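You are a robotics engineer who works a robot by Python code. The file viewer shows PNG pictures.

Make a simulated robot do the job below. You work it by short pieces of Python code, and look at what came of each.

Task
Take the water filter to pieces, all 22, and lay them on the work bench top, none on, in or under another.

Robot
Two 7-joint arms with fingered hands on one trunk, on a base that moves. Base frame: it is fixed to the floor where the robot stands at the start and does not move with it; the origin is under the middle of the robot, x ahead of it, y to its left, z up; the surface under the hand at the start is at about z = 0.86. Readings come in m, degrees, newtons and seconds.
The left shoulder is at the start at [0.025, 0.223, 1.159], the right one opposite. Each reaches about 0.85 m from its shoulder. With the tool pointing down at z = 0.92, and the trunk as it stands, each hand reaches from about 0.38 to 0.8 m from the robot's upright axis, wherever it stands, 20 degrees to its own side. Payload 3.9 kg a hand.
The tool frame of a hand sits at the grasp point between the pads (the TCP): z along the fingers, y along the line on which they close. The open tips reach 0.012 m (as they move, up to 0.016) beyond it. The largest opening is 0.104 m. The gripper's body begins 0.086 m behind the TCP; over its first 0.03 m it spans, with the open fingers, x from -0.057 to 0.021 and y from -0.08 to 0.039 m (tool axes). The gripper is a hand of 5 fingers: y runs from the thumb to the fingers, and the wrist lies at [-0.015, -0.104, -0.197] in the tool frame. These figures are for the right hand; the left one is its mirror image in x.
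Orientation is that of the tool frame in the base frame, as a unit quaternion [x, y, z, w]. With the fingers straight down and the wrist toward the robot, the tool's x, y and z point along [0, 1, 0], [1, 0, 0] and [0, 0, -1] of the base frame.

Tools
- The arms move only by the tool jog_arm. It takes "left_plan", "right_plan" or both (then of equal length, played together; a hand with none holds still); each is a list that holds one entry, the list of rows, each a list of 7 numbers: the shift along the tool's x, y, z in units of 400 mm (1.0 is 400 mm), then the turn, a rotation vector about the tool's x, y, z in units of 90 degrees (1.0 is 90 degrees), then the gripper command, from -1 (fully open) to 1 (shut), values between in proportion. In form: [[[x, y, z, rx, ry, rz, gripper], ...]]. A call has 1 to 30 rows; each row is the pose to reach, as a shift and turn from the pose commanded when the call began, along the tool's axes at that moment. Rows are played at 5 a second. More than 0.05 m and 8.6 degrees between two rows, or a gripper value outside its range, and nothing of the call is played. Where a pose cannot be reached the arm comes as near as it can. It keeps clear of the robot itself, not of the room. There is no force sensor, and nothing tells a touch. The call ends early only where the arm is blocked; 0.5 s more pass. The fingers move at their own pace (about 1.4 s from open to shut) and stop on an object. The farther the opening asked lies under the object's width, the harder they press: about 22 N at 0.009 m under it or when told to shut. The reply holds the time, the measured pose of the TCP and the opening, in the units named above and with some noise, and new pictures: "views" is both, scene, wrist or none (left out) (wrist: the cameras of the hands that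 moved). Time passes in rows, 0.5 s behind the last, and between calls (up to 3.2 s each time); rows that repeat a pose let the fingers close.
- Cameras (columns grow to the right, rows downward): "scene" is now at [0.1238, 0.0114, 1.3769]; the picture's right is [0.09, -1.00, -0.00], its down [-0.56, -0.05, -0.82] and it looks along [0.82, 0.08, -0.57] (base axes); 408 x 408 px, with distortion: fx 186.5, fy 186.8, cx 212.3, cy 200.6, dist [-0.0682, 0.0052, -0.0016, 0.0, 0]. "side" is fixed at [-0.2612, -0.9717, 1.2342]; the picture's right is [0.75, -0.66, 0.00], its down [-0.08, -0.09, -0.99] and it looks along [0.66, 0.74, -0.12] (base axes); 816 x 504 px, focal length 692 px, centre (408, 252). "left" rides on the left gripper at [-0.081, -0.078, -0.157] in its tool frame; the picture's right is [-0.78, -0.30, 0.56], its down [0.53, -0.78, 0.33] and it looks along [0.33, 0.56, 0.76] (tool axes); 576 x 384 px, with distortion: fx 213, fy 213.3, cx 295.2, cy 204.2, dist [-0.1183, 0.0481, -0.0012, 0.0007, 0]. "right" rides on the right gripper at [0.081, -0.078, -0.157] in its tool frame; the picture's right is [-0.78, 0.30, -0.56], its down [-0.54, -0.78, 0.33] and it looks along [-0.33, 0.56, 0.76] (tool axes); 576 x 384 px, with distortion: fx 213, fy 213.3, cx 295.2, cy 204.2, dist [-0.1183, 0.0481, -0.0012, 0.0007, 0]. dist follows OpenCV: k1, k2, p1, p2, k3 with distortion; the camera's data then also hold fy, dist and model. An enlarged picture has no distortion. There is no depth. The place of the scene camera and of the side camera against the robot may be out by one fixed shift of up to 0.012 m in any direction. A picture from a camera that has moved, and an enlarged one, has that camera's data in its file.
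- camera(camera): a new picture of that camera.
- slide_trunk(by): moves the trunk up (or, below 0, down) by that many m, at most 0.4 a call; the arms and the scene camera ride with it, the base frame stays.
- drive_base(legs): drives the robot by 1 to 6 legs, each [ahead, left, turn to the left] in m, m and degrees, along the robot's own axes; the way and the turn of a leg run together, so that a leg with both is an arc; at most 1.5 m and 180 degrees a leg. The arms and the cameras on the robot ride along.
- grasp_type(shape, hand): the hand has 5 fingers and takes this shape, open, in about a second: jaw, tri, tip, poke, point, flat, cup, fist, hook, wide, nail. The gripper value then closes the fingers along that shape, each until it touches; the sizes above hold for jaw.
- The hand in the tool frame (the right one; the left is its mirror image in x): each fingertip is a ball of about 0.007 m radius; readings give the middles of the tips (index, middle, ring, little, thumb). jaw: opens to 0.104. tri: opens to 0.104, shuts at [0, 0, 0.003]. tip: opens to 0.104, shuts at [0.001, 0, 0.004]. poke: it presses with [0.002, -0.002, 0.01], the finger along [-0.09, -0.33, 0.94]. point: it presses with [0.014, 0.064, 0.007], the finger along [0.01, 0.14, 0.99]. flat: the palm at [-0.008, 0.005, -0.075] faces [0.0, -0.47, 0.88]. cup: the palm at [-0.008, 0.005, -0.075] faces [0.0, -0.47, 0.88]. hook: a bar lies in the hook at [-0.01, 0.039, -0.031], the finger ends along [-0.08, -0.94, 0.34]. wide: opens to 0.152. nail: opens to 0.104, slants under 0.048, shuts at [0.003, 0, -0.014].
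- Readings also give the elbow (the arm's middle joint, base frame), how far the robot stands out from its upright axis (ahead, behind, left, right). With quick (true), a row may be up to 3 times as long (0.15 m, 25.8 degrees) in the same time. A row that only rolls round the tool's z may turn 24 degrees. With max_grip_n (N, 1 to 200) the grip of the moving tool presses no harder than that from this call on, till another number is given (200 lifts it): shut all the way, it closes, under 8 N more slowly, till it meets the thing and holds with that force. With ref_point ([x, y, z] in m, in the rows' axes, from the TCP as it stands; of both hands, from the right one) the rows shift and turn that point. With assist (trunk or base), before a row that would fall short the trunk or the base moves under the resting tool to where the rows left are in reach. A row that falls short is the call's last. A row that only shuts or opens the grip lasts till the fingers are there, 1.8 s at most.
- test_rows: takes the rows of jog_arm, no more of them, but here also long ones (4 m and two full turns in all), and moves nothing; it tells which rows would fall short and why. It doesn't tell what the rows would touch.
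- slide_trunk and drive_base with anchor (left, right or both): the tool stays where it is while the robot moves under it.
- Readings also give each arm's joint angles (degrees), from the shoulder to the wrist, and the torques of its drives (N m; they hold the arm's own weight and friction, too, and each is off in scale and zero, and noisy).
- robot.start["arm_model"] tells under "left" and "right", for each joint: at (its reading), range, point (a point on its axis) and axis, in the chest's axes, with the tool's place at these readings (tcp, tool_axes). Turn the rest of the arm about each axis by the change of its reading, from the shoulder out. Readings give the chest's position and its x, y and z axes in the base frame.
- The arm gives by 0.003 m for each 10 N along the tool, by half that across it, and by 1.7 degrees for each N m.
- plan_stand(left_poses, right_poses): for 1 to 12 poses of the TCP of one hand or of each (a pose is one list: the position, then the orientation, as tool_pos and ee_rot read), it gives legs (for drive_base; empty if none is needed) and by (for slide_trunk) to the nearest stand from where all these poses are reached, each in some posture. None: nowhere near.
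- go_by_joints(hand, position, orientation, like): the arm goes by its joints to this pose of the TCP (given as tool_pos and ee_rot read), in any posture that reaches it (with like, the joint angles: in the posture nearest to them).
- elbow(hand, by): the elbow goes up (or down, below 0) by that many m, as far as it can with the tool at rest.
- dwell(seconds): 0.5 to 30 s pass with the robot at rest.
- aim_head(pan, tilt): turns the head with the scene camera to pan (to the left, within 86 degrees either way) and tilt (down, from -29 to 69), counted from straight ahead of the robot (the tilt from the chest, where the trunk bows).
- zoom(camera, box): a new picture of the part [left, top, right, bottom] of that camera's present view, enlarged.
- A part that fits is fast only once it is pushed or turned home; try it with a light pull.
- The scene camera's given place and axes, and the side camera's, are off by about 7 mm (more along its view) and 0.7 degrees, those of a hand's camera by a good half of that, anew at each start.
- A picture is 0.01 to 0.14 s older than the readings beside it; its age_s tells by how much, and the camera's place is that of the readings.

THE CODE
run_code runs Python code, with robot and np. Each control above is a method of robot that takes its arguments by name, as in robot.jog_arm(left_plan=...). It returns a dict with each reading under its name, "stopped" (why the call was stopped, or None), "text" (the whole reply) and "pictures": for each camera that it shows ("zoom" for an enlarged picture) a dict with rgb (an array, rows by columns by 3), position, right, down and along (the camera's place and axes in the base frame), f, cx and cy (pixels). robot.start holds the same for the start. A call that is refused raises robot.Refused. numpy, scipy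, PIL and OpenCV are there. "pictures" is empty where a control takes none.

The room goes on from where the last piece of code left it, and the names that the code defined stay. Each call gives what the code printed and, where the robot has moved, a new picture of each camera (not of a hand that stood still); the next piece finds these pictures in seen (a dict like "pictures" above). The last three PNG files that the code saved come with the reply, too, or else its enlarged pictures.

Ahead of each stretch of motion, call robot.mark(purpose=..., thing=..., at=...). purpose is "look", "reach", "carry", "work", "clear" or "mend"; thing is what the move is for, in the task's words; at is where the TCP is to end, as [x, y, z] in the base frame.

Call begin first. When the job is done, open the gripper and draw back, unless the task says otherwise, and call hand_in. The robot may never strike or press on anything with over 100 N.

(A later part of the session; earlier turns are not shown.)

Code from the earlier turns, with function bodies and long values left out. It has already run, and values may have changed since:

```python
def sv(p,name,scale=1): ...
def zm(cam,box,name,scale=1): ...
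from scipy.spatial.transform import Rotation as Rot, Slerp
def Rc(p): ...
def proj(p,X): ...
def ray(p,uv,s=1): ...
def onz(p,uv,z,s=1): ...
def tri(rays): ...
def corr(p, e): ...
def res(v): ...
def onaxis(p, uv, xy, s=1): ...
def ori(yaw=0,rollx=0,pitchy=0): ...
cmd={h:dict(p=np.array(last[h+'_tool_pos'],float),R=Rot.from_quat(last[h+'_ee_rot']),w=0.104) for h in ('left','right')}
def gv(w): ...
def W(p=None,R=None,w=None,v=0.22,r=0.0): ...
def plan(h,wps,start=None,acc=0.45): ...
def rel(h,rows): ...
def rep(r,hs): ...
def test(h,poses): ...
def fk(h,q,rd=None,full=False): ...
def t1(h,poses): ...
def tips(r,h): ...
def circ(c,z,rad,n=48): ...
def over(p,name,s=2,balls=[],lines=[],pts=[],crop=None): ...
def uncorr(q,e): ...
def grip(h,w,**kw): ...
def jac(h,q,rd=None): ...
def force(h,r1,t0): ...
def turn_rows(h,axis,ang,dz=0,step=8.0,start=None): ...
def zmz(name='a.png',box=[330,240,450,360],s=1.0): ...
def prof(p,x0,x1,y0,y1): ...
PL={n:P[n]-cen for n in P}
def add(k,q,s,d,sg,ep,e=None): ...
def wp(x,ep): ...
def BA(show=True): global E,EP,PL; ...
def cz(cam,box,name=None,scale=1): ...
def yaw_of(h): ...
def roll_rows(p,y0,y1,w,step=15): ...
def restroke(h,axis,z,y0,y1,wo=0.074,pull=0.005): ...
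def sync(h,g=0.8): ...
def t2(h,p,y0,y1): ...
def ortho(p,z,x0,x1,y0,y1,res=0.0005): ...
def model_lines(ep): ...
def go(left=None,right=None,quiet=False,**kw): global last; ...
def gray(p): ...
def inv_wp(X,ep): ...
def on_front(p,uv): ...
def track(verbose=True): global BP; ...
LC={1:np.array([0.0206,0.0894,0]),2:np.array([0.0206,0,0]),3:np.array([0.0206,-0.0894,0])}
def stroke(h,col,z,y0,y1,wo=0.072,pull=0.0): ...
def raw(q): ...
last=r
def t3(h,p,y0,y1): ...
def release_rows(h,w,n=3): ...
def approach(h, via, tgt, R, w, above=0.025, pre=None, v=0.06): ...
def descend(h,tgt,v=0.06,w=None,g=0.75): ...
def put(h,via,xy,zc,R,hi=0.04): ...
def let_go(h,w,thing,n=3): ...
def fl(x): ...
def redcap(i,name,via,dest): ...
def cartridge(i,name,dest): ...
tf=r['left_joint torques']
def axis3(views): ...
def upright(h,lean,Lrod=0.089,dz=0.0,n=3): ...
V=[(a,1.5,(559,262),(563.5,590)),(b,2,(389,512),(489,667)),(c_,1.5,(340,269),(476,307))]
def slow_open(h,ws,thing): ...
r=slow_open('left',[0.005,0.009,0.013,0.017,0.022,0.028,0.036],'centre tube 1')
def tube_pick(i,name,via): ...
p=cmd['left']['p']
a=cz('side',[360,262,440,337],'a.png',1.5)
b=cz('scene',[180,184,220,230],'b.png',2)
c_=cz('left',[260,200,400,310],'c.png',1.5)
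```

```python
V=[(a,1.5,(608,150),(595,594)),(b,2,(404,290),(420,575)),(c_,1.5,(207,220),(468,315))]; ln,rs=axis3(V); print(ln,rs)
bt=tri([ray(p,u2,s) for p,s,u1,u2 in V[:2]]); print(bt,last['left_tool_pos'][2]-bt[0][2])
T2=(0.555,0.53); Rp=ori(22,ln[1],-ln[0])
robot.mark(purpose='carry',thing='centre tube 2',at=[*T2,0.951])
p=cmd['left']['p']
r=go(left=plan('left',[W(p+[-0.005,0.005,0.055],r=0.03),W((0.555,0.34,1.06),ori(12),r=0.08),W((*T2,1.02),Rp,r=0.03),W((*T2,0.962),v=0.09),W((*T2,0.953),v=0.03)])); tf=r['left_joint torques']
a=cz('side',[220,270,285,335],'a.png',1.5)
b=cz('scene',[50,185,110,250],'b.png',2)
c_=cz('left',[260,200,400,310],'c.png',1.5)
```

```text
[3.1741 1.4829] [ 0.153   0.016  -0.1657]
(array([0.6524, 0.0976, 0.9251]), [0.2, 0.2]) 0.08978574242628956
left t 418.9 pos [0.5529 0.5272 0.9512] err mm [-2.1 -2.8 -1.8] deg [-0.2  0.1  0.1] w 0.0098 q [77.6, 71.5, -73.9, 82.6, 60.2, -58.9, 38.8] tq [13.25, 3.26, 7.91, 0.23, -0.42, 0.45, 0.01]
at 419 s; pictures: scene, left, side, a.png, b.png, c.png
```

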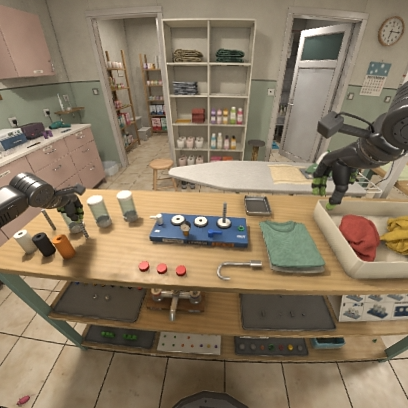

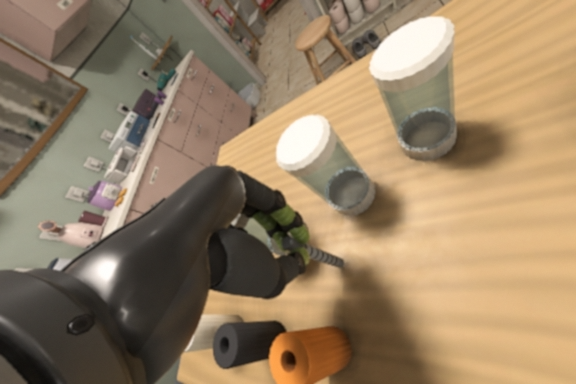

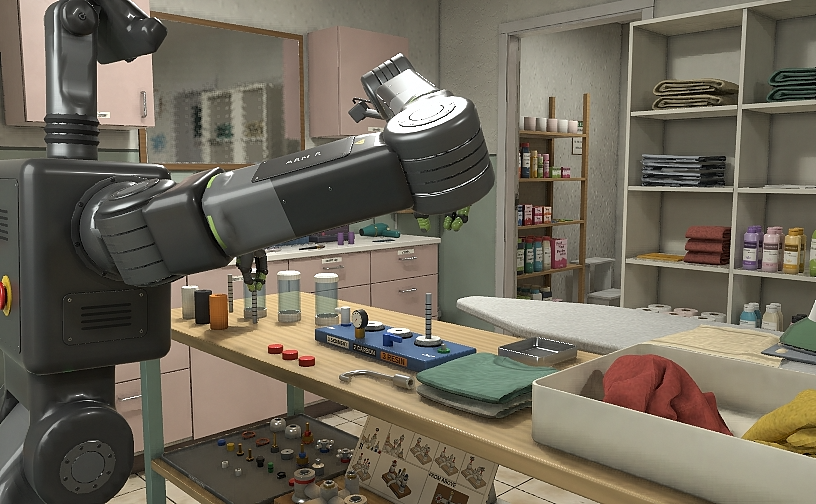

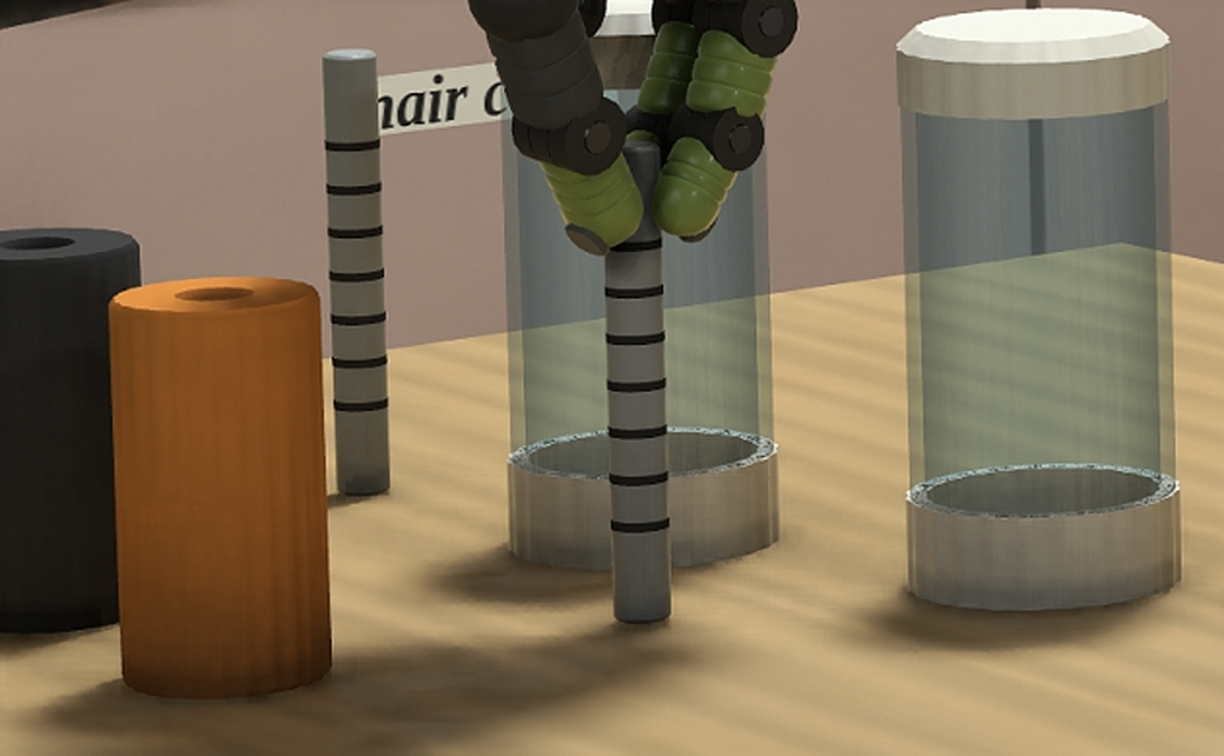

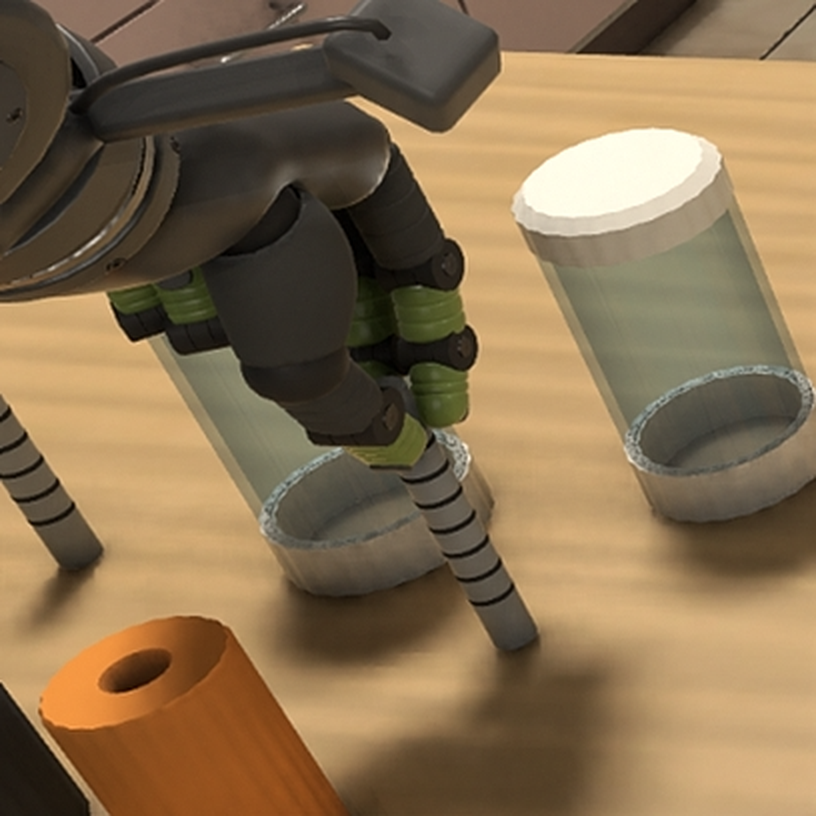

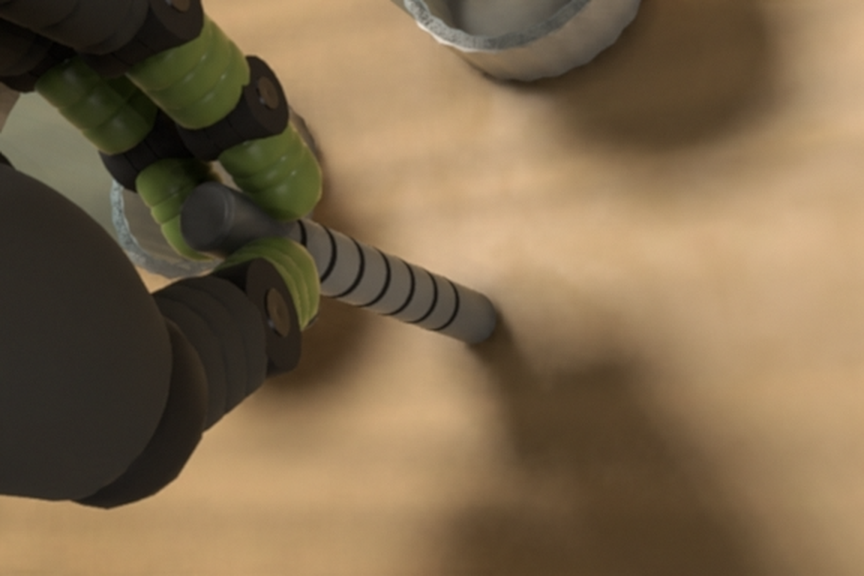

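```python
V=[(a,1.5,(634,285),(642,614)),(b,2,(425,468),(516,634)),(c_,1.5,(207,218),(471,317))]; ln,rs=axis3(V); print(ln,rs)
r=upright('left',ln if np.linalg.norm(ln)>1.2 else (0,0),dz=-0.0013,n=2)
r=slow_open('left',[0.007,0.011,0.015,0.021,0.036],'centre tube 2')
a=cz('side',[220,270,285,335],'a.png',1)
```

```text
[0.4419 1.0626] [-0.0052  0.0018  0.0034]
left t 419.6 pos [0.5532 0.5268 0.951 ] err mm [-1.8 -3.2 -0.7] deg [-0.2  0.1  0.1] w 0.0098 q [77.6, 71.5, -73.9, 82.6, 60.1, -58.9, 38.8] tq [12.3, 3.46, 7.87, 0.31, -0.47, 0.61, 0.07]
left t 421.7 pos [0.5548 0.5264 0.9514] err mm [-0.2 -3.6 -0.3] deg [-0.2  0.1  0.1] w 0.0361 q [77.5, 71.5, -73.9, 82.6, 60.1, -58.8, 38.9] tq [12.68, 3.9, 7.8, 0.0, -0.39, 0.52, -0.04]
at 422 s; pictures: scene, left, side, a.png
```

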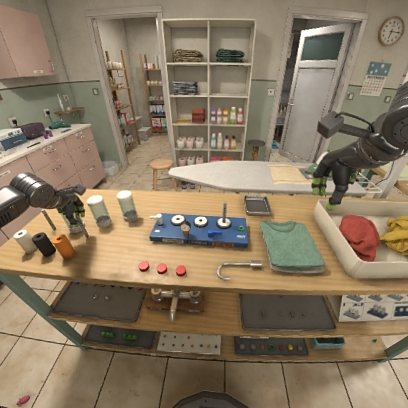

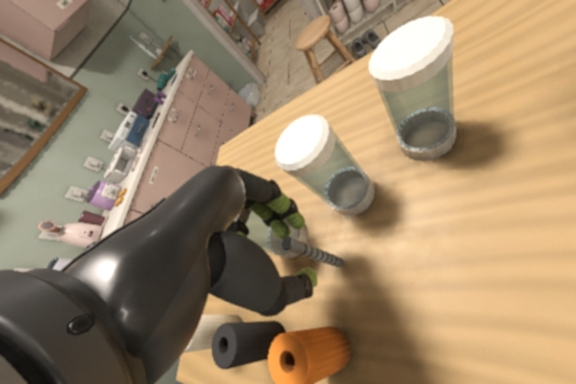

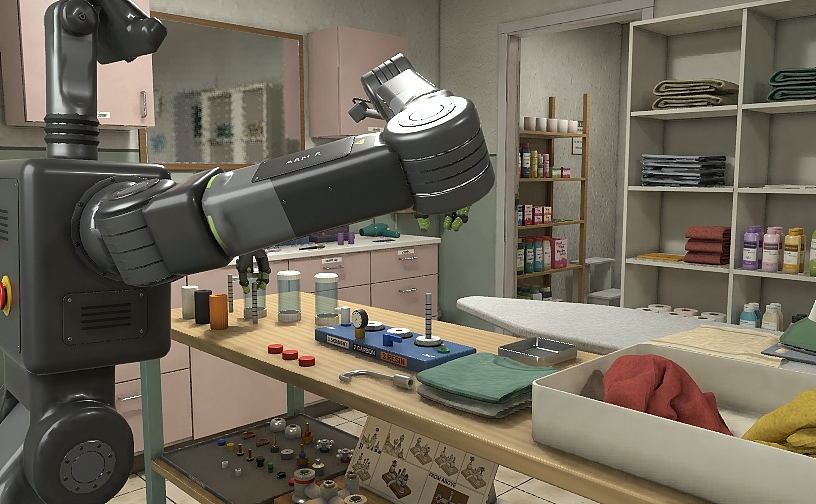

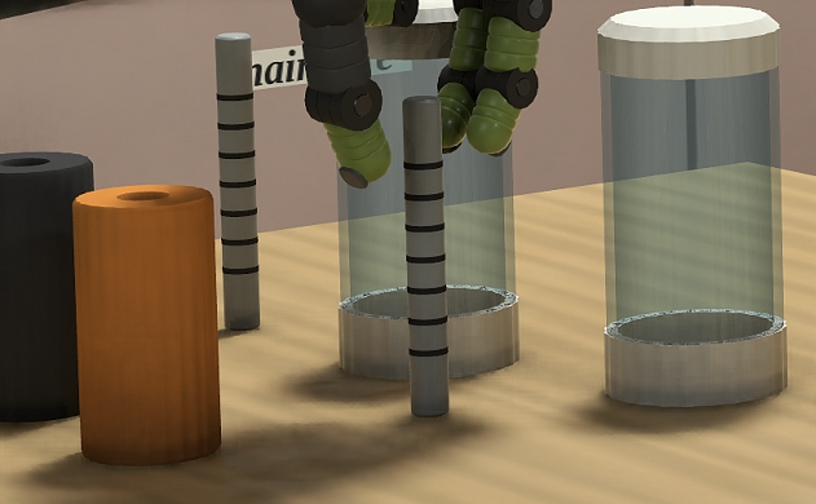

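```python
p=cmd['left']['p']
zg,t0=tube_pick(3,'centre tube 3',[W(p+[0,0,0.035],v=0.1,r=0.01),W(p+[0,-0.01,0.085],r=0.03),W((0.59,0.28,1.055),ori(8),r=0.1)])
a=cz('side',[390,266,470,341],'a.png',1.5)
b=cz('scene',[205,186,245,232],'b.png',2)
c_=cz('left',[260,200,400,310],'c.png',1.5)
```

```text
base [0.6333 0.099  0.0047] n 8 rms 0.05
left t 426.2 pos [0.6535 0.0081 1.0172] err mm [-1.5 -1.9  1.2] deg [ 0.   0.2 -0.2] w 0.0365 q [91.9, 7.8, -78.4, 60.7, 54.6, -76.7, 53.0] tq [20.16, 0.24, 6.49, 0.78, -0.57, 0.33, -0.01]
left t 427.4 pos [0.6558 0.009  0.9839] err mm [ 0.8 -1.  -0.1] deg [ 0.   0.2 -0.2] w 0.0365 q [88.8, 8.2, -79.2, 61.1, 52.4, -74.3, 54.1] tq [20.21, 0.49, 6.01, 0.82, -0.65, 0.3, 0.05]
left t 430.0 pos [0.6558 0.0091 0.9835] err mm [ 0.8 -0.9 -0.5] deg [ 0.   0.2 -0.2] w 0.0079 q [88.7, 8.2, -79.2, 61.1, 52.4, -74.3, 54.1] tq [20.72, 0.1, 6.25, 0.65, -0.58, 0.39, 0.01]
[[-0.008, 0.0089, 0.0026], [0.0093, 0.0091, 0.0028], [0.0259, -0.0073, -0.0583], [0.0354, -0.0078, -0.0638], [-0.0017, -0.0089, 0.0022]]
left t 431.5 pos [0.6553 0.009  1.0146] err mm [ 0.3 -1.   0.6] deg [ 0.   0.2 -0.2] w 0.0059 q [91.1, 7.8, -77.5, 60.4, 53.7, -76.8, 52.5] tq [20.98, -0.36, 6.38, 0.55, -0.55, 0.33, 0.01]
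[-0.5  0.1  0.4] [[-0.0094, 0.0083, 0.0033], [0.0089, 0.0091, 0.0038], [0.0247, -0.0046, -0.0662], [0.0368, -0.0057, -0.0709], [-0.0007, -0.0094, 0.0022]]
at 432 s; pictures: scene, left, side, a.png, b.png, c.png
```

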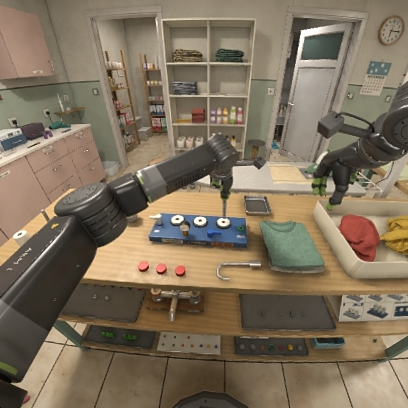

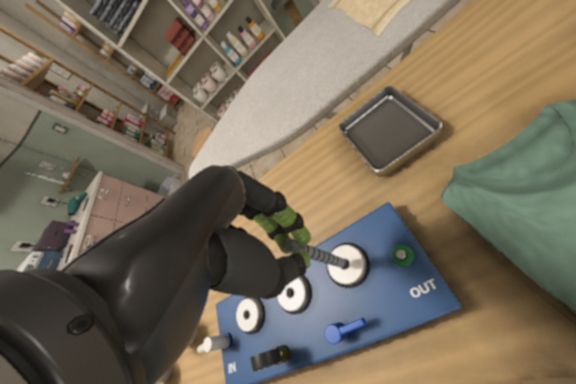

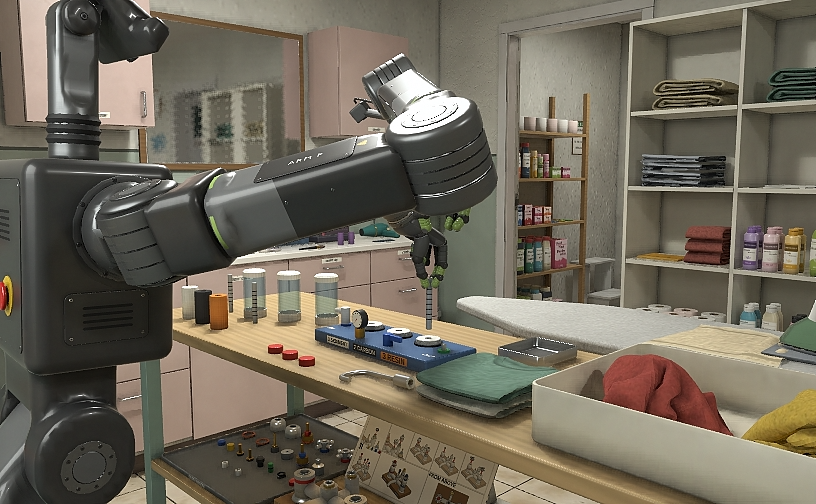

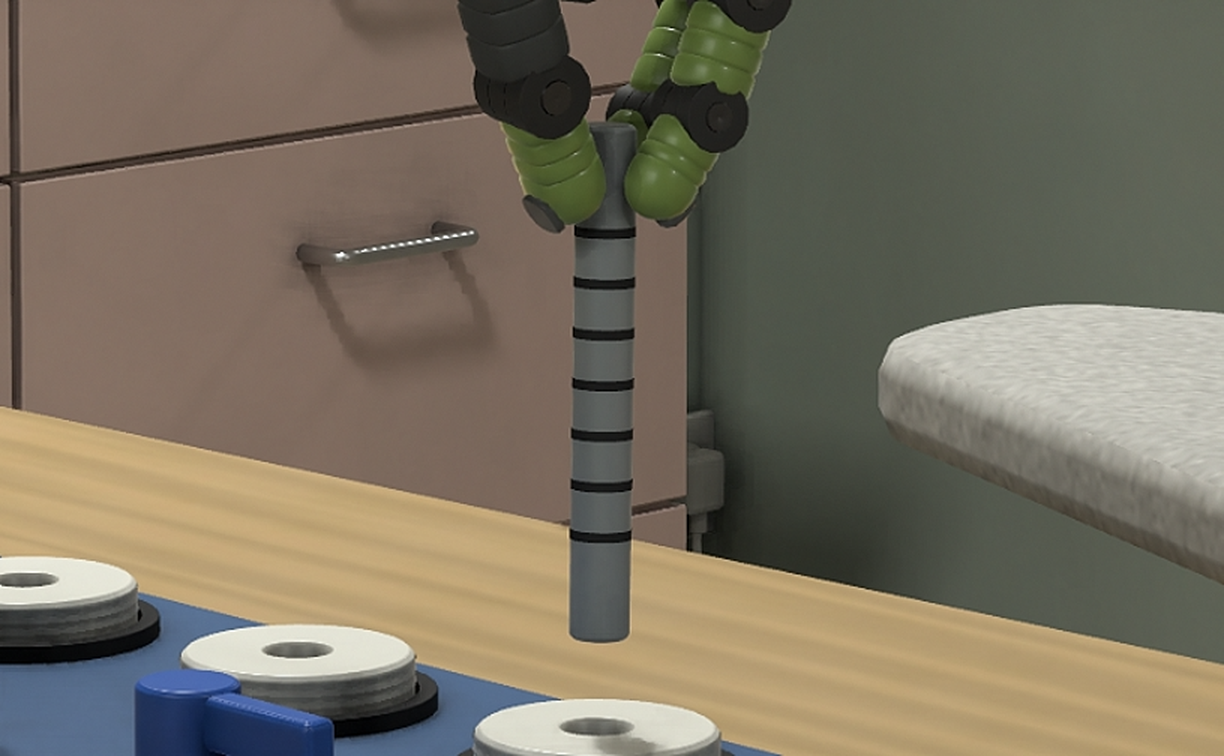

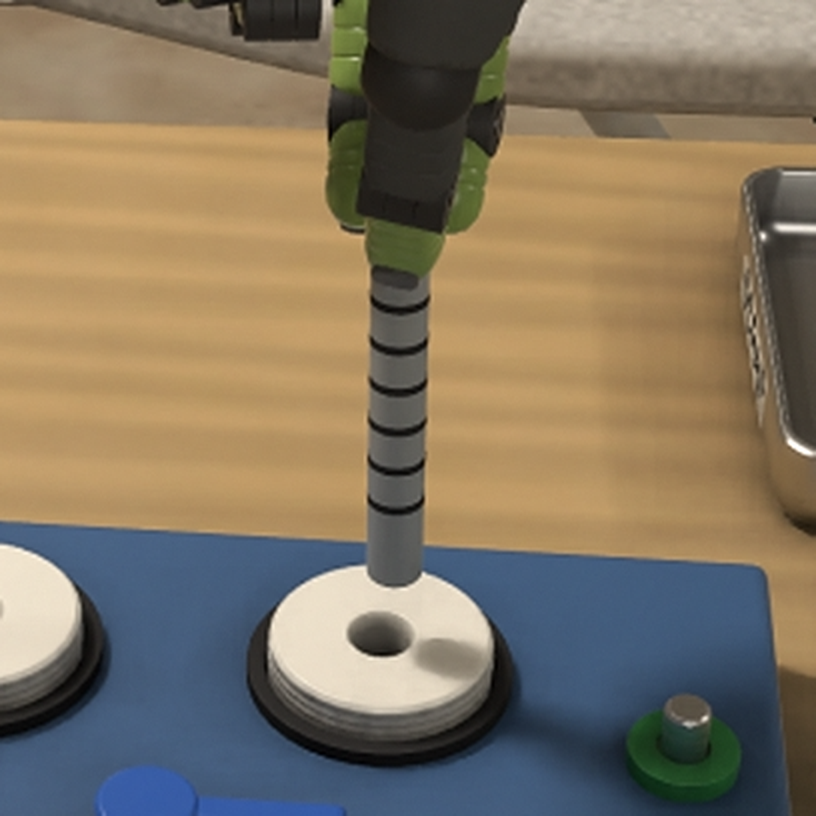

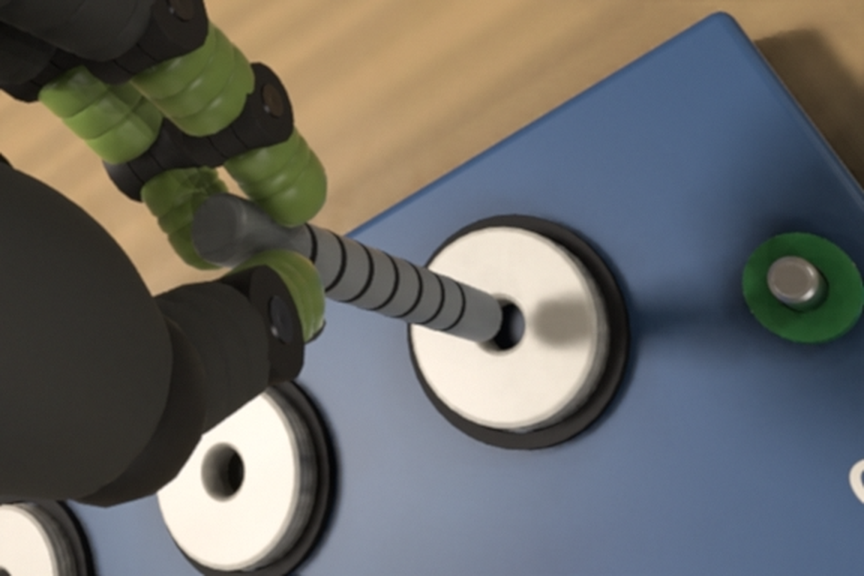

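```python
V=[(a,1.5,(605.5,170),(600,634)),(b,2,(400,290),(395,570)),(c_,1.5,(219,229),(475,317))]; ln,rs=axis3(V); print(ln,rs)
bt=tri([ray(p,u2,s) for p,s,u1,u2 in V[:2]]); print(bt,last['left_tool_pos'][2]-bt[0][2])
T3=(0.575,0.442); Rp=ori(18,ln[1],-ln[0])
robot.mark(purpose='carry',thing='centre tube 3',at=[*T3,0.951])
p=cmd['left']['p']
r=go(left=plan('left',[W(p+[-0.005,0.01,0.055],r=0.03),W((0.59,0.30,1.065),ori(12),r=0.08),W((*T3,1.02),Rp,r=0.03),W((*T3,0.962),v=0.09),W((*T3,0.952),v=0.03)])); tf=r['left_joint torques']
a=cz('side',[245,275,310,340],'a.png',1.5)
b=cz('scene',[75,185,135,250],'b.png',2)
c_=cz('left',[260,200,400,310],'c.png',1.5)
```

```text
[2.3144 1.7394] [-0.1755 -0.0017  0.1767]
(array([0.6543, 0.0075, 0.9232]), [0.0, 0.0]) 0.09136153166346306
left t 435.7 pos [0.5766 0.4436 0.9544] err mm [1.6 1.6 2.4] deg [-0.1 -0.1 -0.1] w 0.0067 q [79.5, 64.5, -75.2, 87.3, 56.2, -64.1, 45.2] tq [12.52, 2.2, 6.61, 0.04, -0.29, 0.19, -0.02]
at 436 s; pictures: scene, left, side, a.png, b.png, c.png
```

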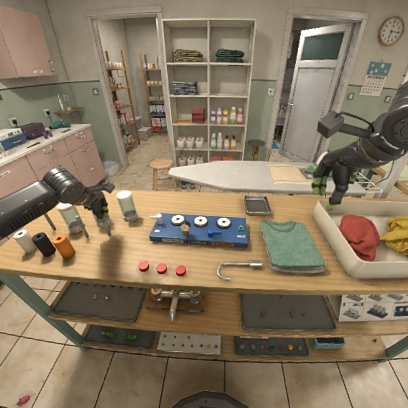

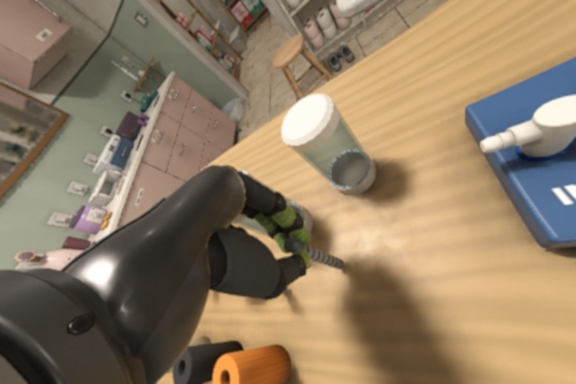

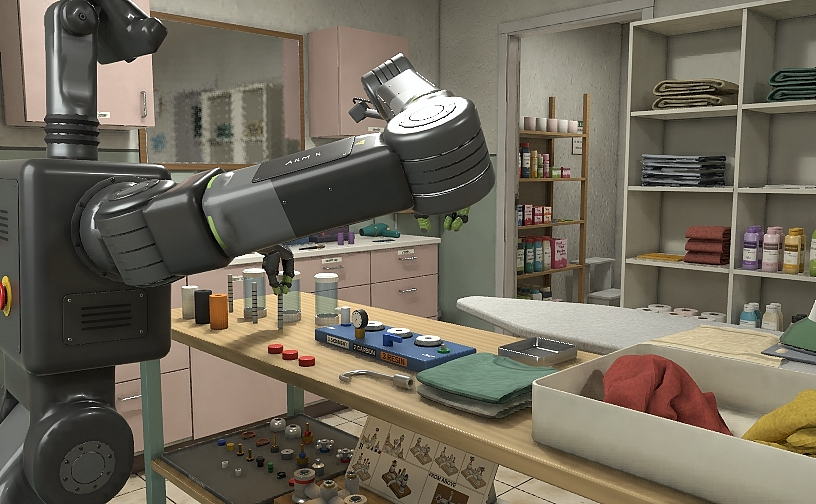

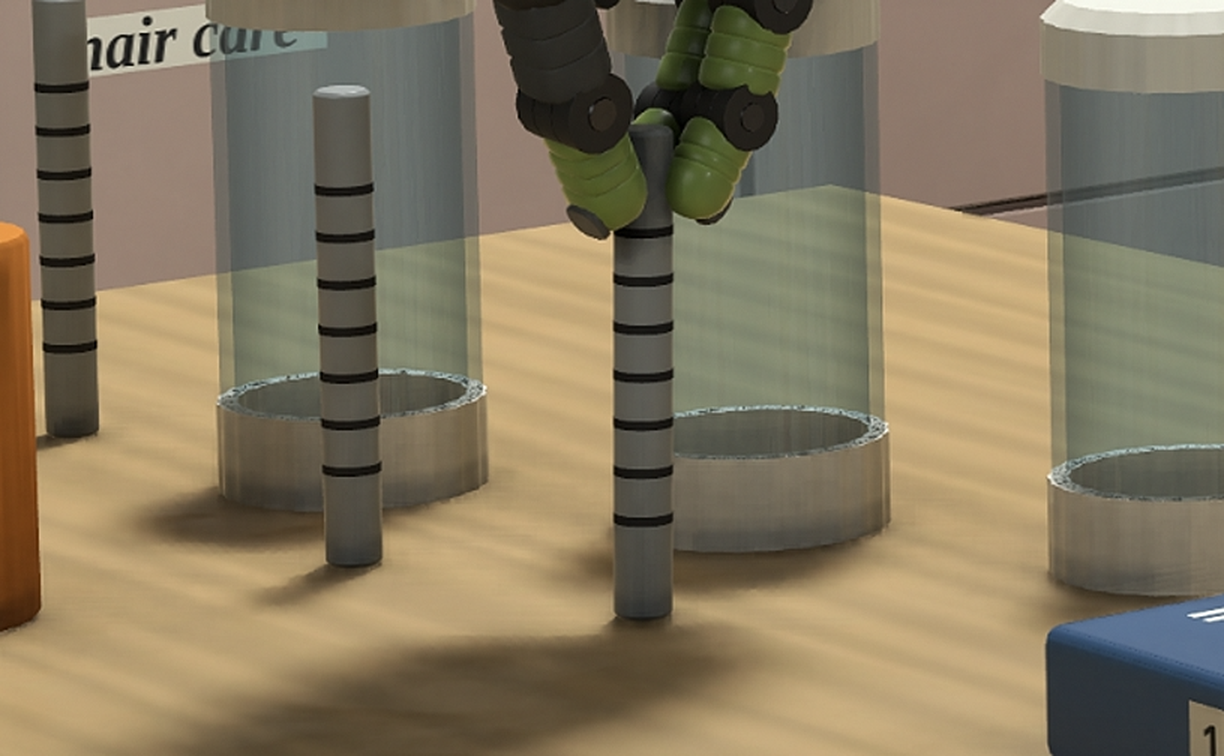

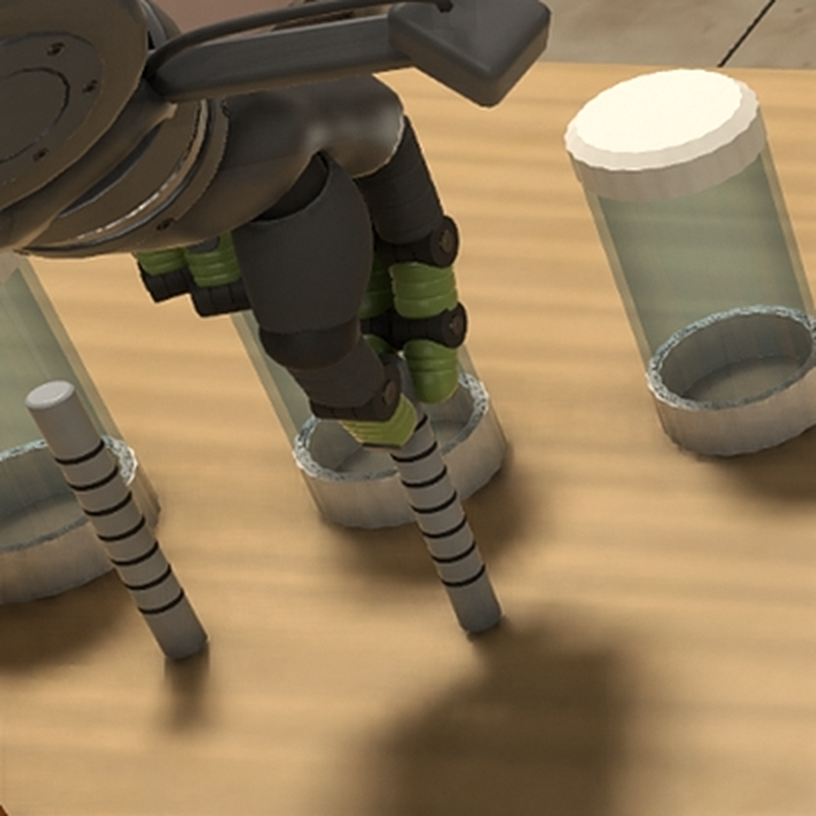

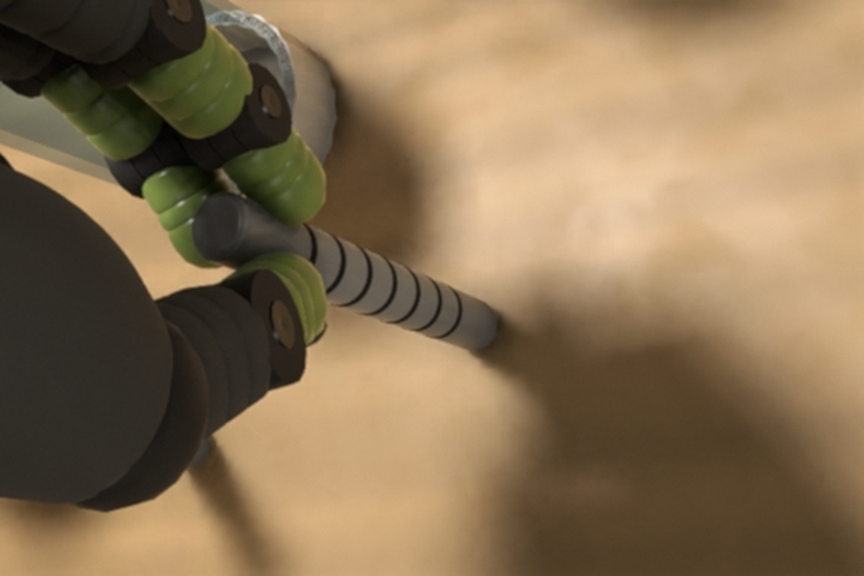

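```python
V=[(a,1.5,(643,275),(643.5,610)),(b,2,(413,447),(480,617)),(c_,1.5,(220,229),(473,324))]; ln,rs=axis3(V); print(ln,rs, tri([ray(p,u2,s) for p,s,u1,u2 in V[:2]]))
r=upright('left',ln if np.linalg.norm(ln)>1.2 else (0,0),dz=-0.0015,n=2)
r=slow_open('left',[0.007,0.011,0.015,0.021,0.036],'centre tube 3')
a=cz('side',[245,275,310,340],'a.png',1)
b=cz('side',[328,298,388,343],'b.png',1.5)
c_=cz('scene',[145,205,200,245],'c.png',2.5)
```

```text
[ 0.4449 -1.1311] [-0.0543  0.0112  0.0437] (array([0.5781, 0.4442, 0.8632]), [0.6, 0.6])
left t 436.5 pos [0.5759 0.4443 0.9531] err mm [1.6 0.5 2.6] deg [-0.   0.2 -0. ] w 0.0072 q [79.1, 65.1, -74.9, 87.1, 57.2, -63.2, 44.8] tq [10.9, 3.08, 5.81, -0.22, -0.1, 0.13, -0.09]
left t 439.4 pos [0.5767 0.4442 0.9491] err mm [ 2.4  0.4 -1.4] deg [-0.   0.2 -0. ] w 0.0345 q [78.9, 65.0, -75.0, 87.2, 57.0, -63.1, 45.1] tq [13.69, 2.6, 7.89, 0.45, -0.51, 0.39, 0.01]
at 439 s; pictures: scene, left, side, a.png, b.png, c.png
```

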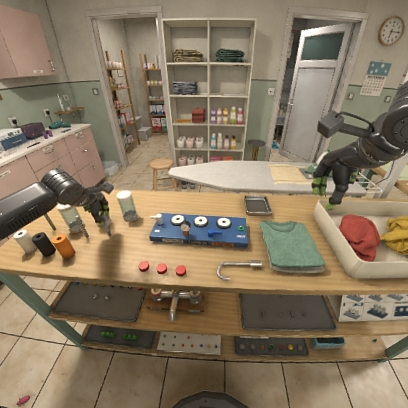

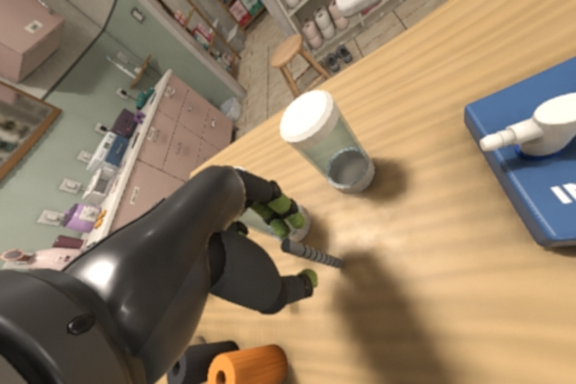

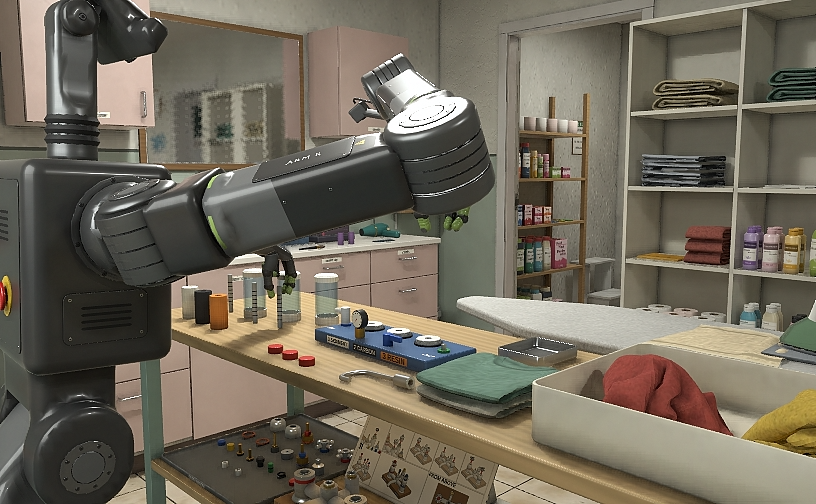

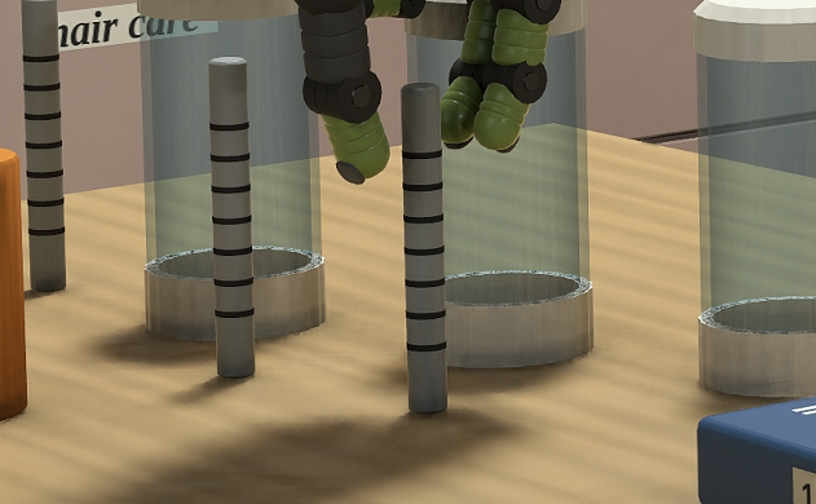

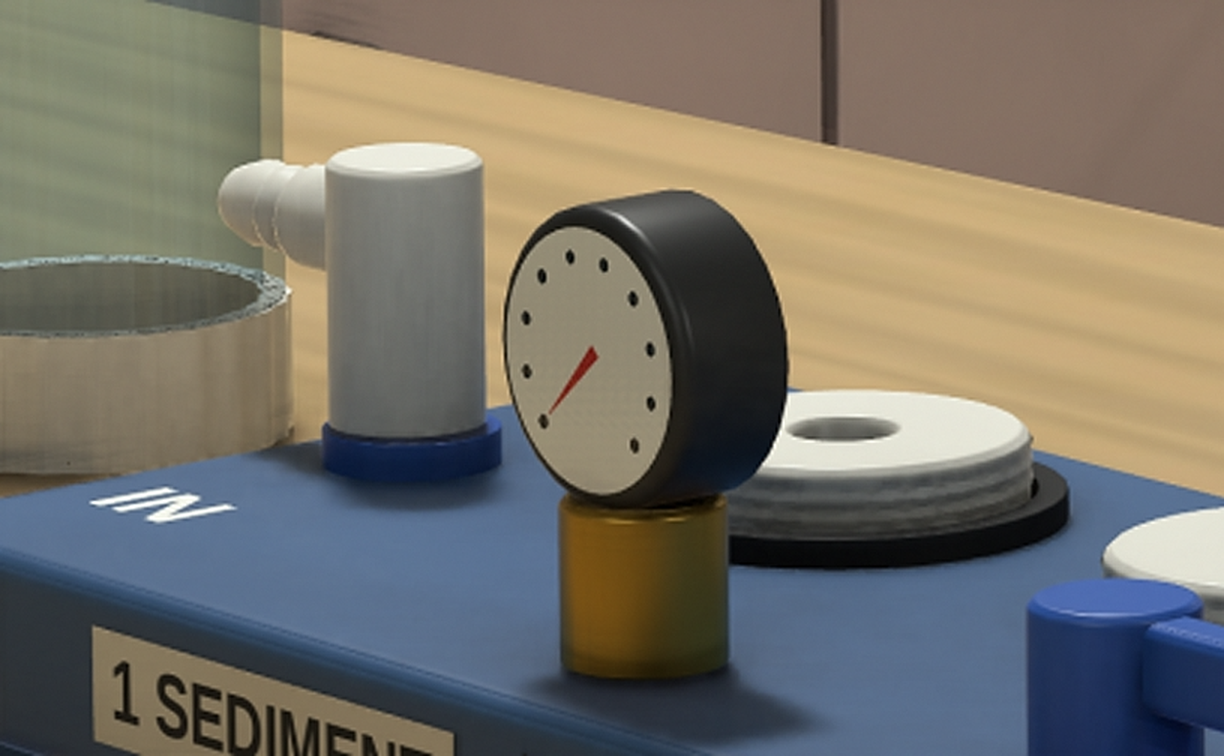

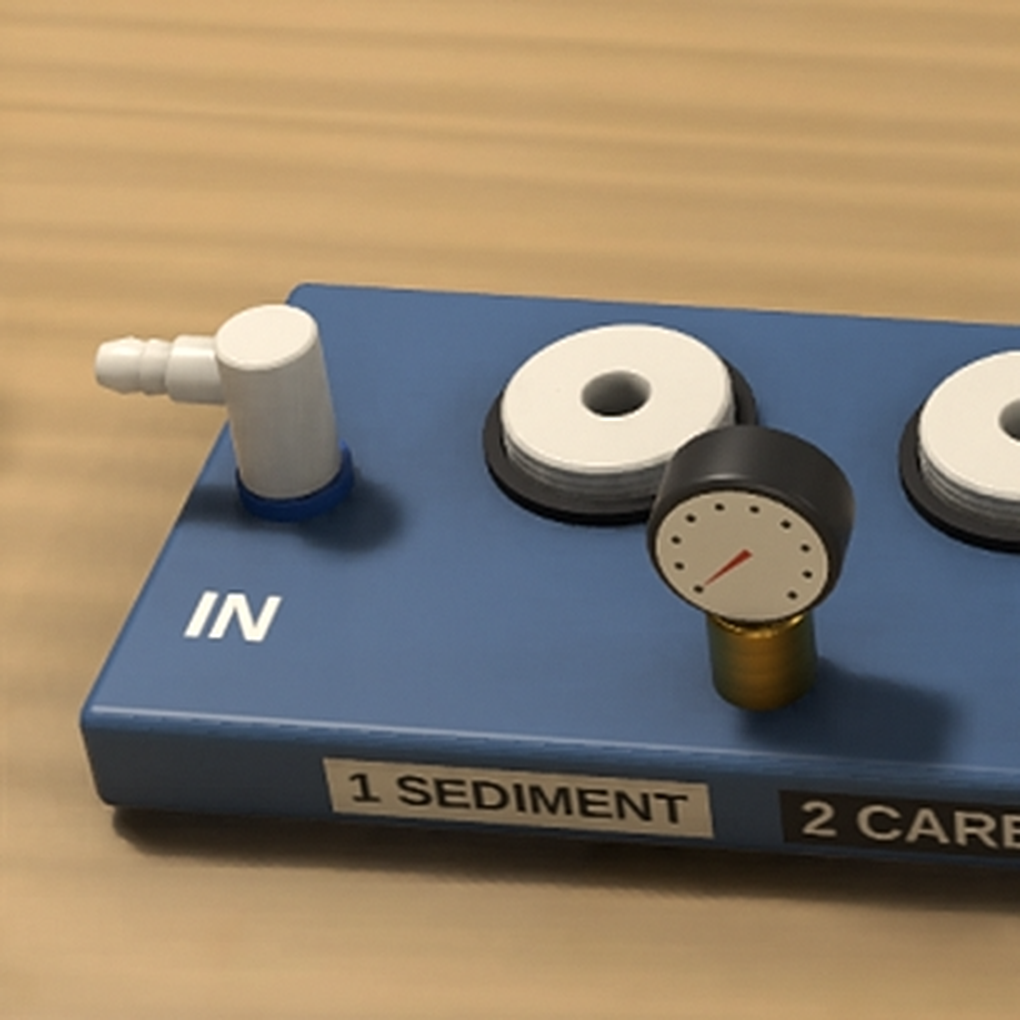

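```python
def pick(h,name,via,tgt,R,wo,wc=0.0,N=22,above=0.03):
    robot.mark(purpose='reach',thing=name,at=fl(tgt)); tgt=np.array(tgt,float)
    approach(h,via,tgt,R,wo,above=above)
    r=descend(h,tgt)
    e=np.array(r[h+'_tool_pos'])-tgt; c=cmd[h]; big=np.abs(e).max()>0.0018; p=c['p']-0.7*e*big
    r=go(**{h:([(p,c['R'],wo-0.004)] if big else [])+[(p,c['R'],wc)]},max_grip_n=N); print(np.array(r[h+'_fingertips'])[[0,1,4]].tolist())
    return r[h+'_tool_pos'][2],r[h+'_joint torques']
def pull(h,dz,t0,v=0.02):
    r=go(**{h:plan(h,[W(cmd[h]['p']+[0,0,dz],v=v)])}); print('F',force(h,r,t0),np.array(r[h+'_fingertips'])[[0,1,4]].tolist()); return r
ai=wp(PL['inl'],track())[:2]; p=cmd['left']['p']
zg,t0=pick('left','inlet elbow',[W(p+[0,0,0.035],v=0.1,r=0.01),W(p+[0,-0.01,0.07],r=0.03),W((0.62,0.30,1.02),ori(4),r=0.04)],(*ai,0.925),ori(0),0.042,wc=0.004,above=0.028)
robot.mark(purpose='work',thing='inlet elbow',at=fl([*ai,0.935]))
r=pull('left',0.010,t0)
a=cz('side',[310,285,400,355],'a.png',1.2)
```

```text
base [0.6333 0.099  0.0047] n 8 rms 0.05
left t 442.4 pos [0.6331 0.2539 0.9532] err mm [0.5 0.5 0.2] deg [0.  0.5 0. ] w 0.04 q [82.3, 42.6, -75.7, 80.2, 58.6, -66.6, 39.9] tq [18.53, 1.76, 7.54, 0.84, -0.29, 0.47, -0.05]
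left t 443.5 pos [0.6341 0.2524 0.925 ] err mm [ 1.5 -1.   0. ] deg [0.  0.5 0. ] w 0.04 q [79.3, 42.3, -76.1, 79.8, 56.4, -63.8, 40.9] tq [17.62, 2.21, 7.86, 1.13, -0.39, 0.37, 0.06]
left t 445.1 pos [0.6327 0.2529 0.9231] err mm [ 0.1 -0.5 -1.9] deg [0.  0.5 0. ] w 0.0131 q [79.3, 42.4, -76.1, 80.0, 56.4, -63.9, 41.0] tq [18.38, 2.18, 7.77, 0.73, -0.75, 0.7, 0.02]
[[-0.0083, 0.0106, 0.004], [0.0091, 0.0124, 0.0033], [-0.0007, -0.0167, 0.0042]]
left t 446.8 pos [0.6333 0.2519 0.9346] err mm [ 0.7 -1.5 -0.4] deg [0.  0.5 0. ] w 0.011 q [80.4, 42.4, -76.7, 80.1, 57.2, -64.3, 40.9] tq [17.76, 1.91, 7.54, 1.13, -0.5, 0.44, 0.02]
F [-1.9 -0.2 -0.1] [[-0.0083, 0.0106, 0.004], [0.009, 0.0125, 0.0028], [-0.0002, -0.0153, 0.0031]]
at 447 s; pictures: scene, left, side, a.png
```

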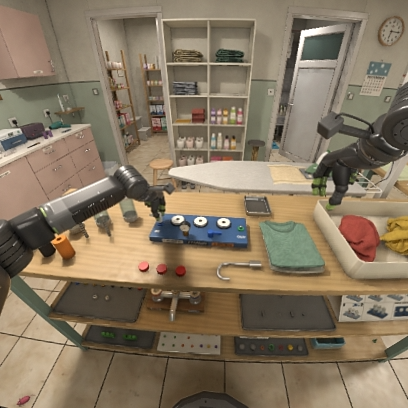

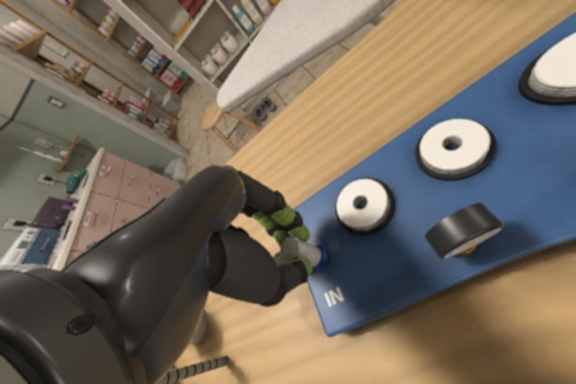

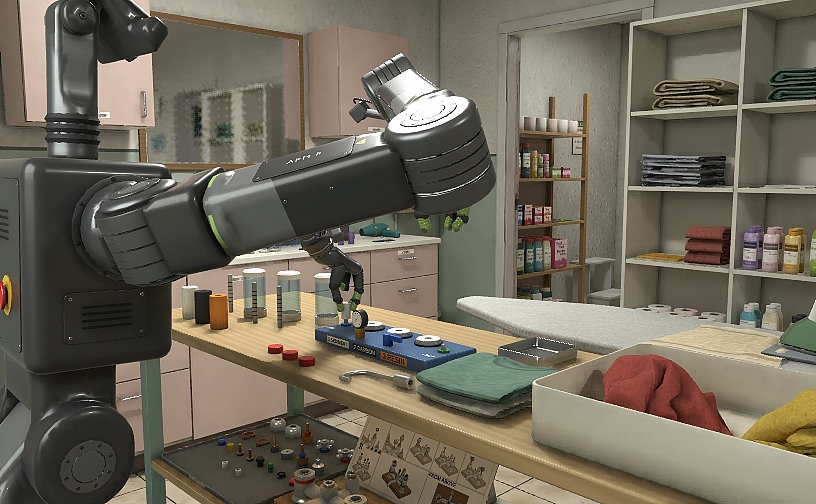

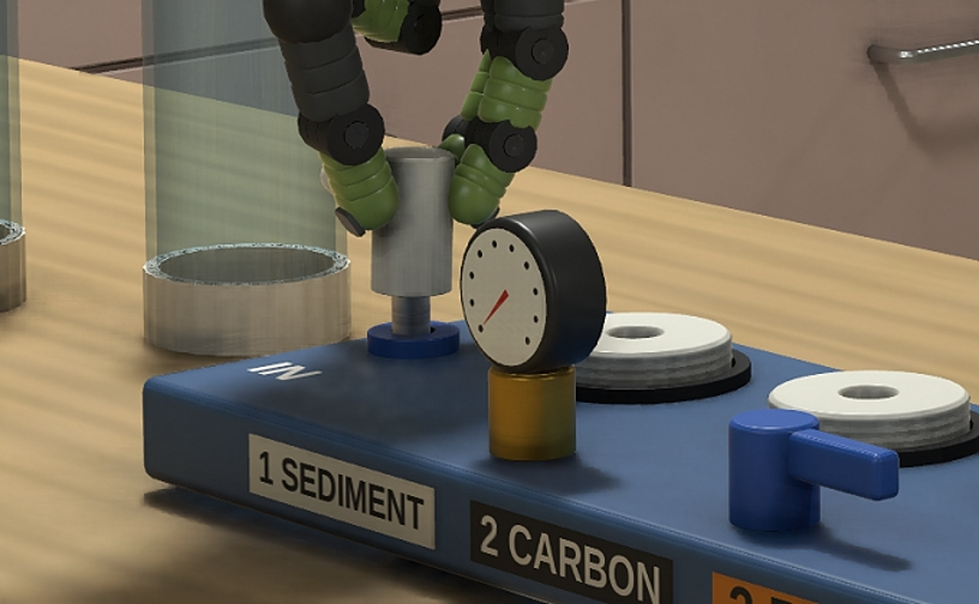

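```python
off=last['left_tool_pos'][2]-onaxis(a,(452,287),ai,1.2)[1]; print(off)
robot.mark(purpose='carry',thing='inlet elbow',at=[0.512,0.235,0.860+off])
p=cmd['left']['p']
r=put('left',[W(p+[0,0,0.014],v=0.05),W(p+[-0.005,0,0.03],r=0.01,v=0.12),W((0.53,0.237,0.96),r=0.03)],(0.512,0.235),0.860+off,ori(0),hi=0.035)
a=cz('side',[270,310,340,365],'a.png',1)
```

```text
0.026100000000000012
left t 449.3 pos [0.5123 0.2333 0.8868] err mm [ 0.3 -1.7  1.2] deg [-0.1  0.1  0. ] w 0.0111 q [72.0, 55.4, -78.9, 110.2, 45.5, -67.9, 60.6] tq [11.16, 2.69, 5.67, 0.76, -0.18, 0.22, -0.03]
at 449 s; pictures: scene, left, side, a.png
```

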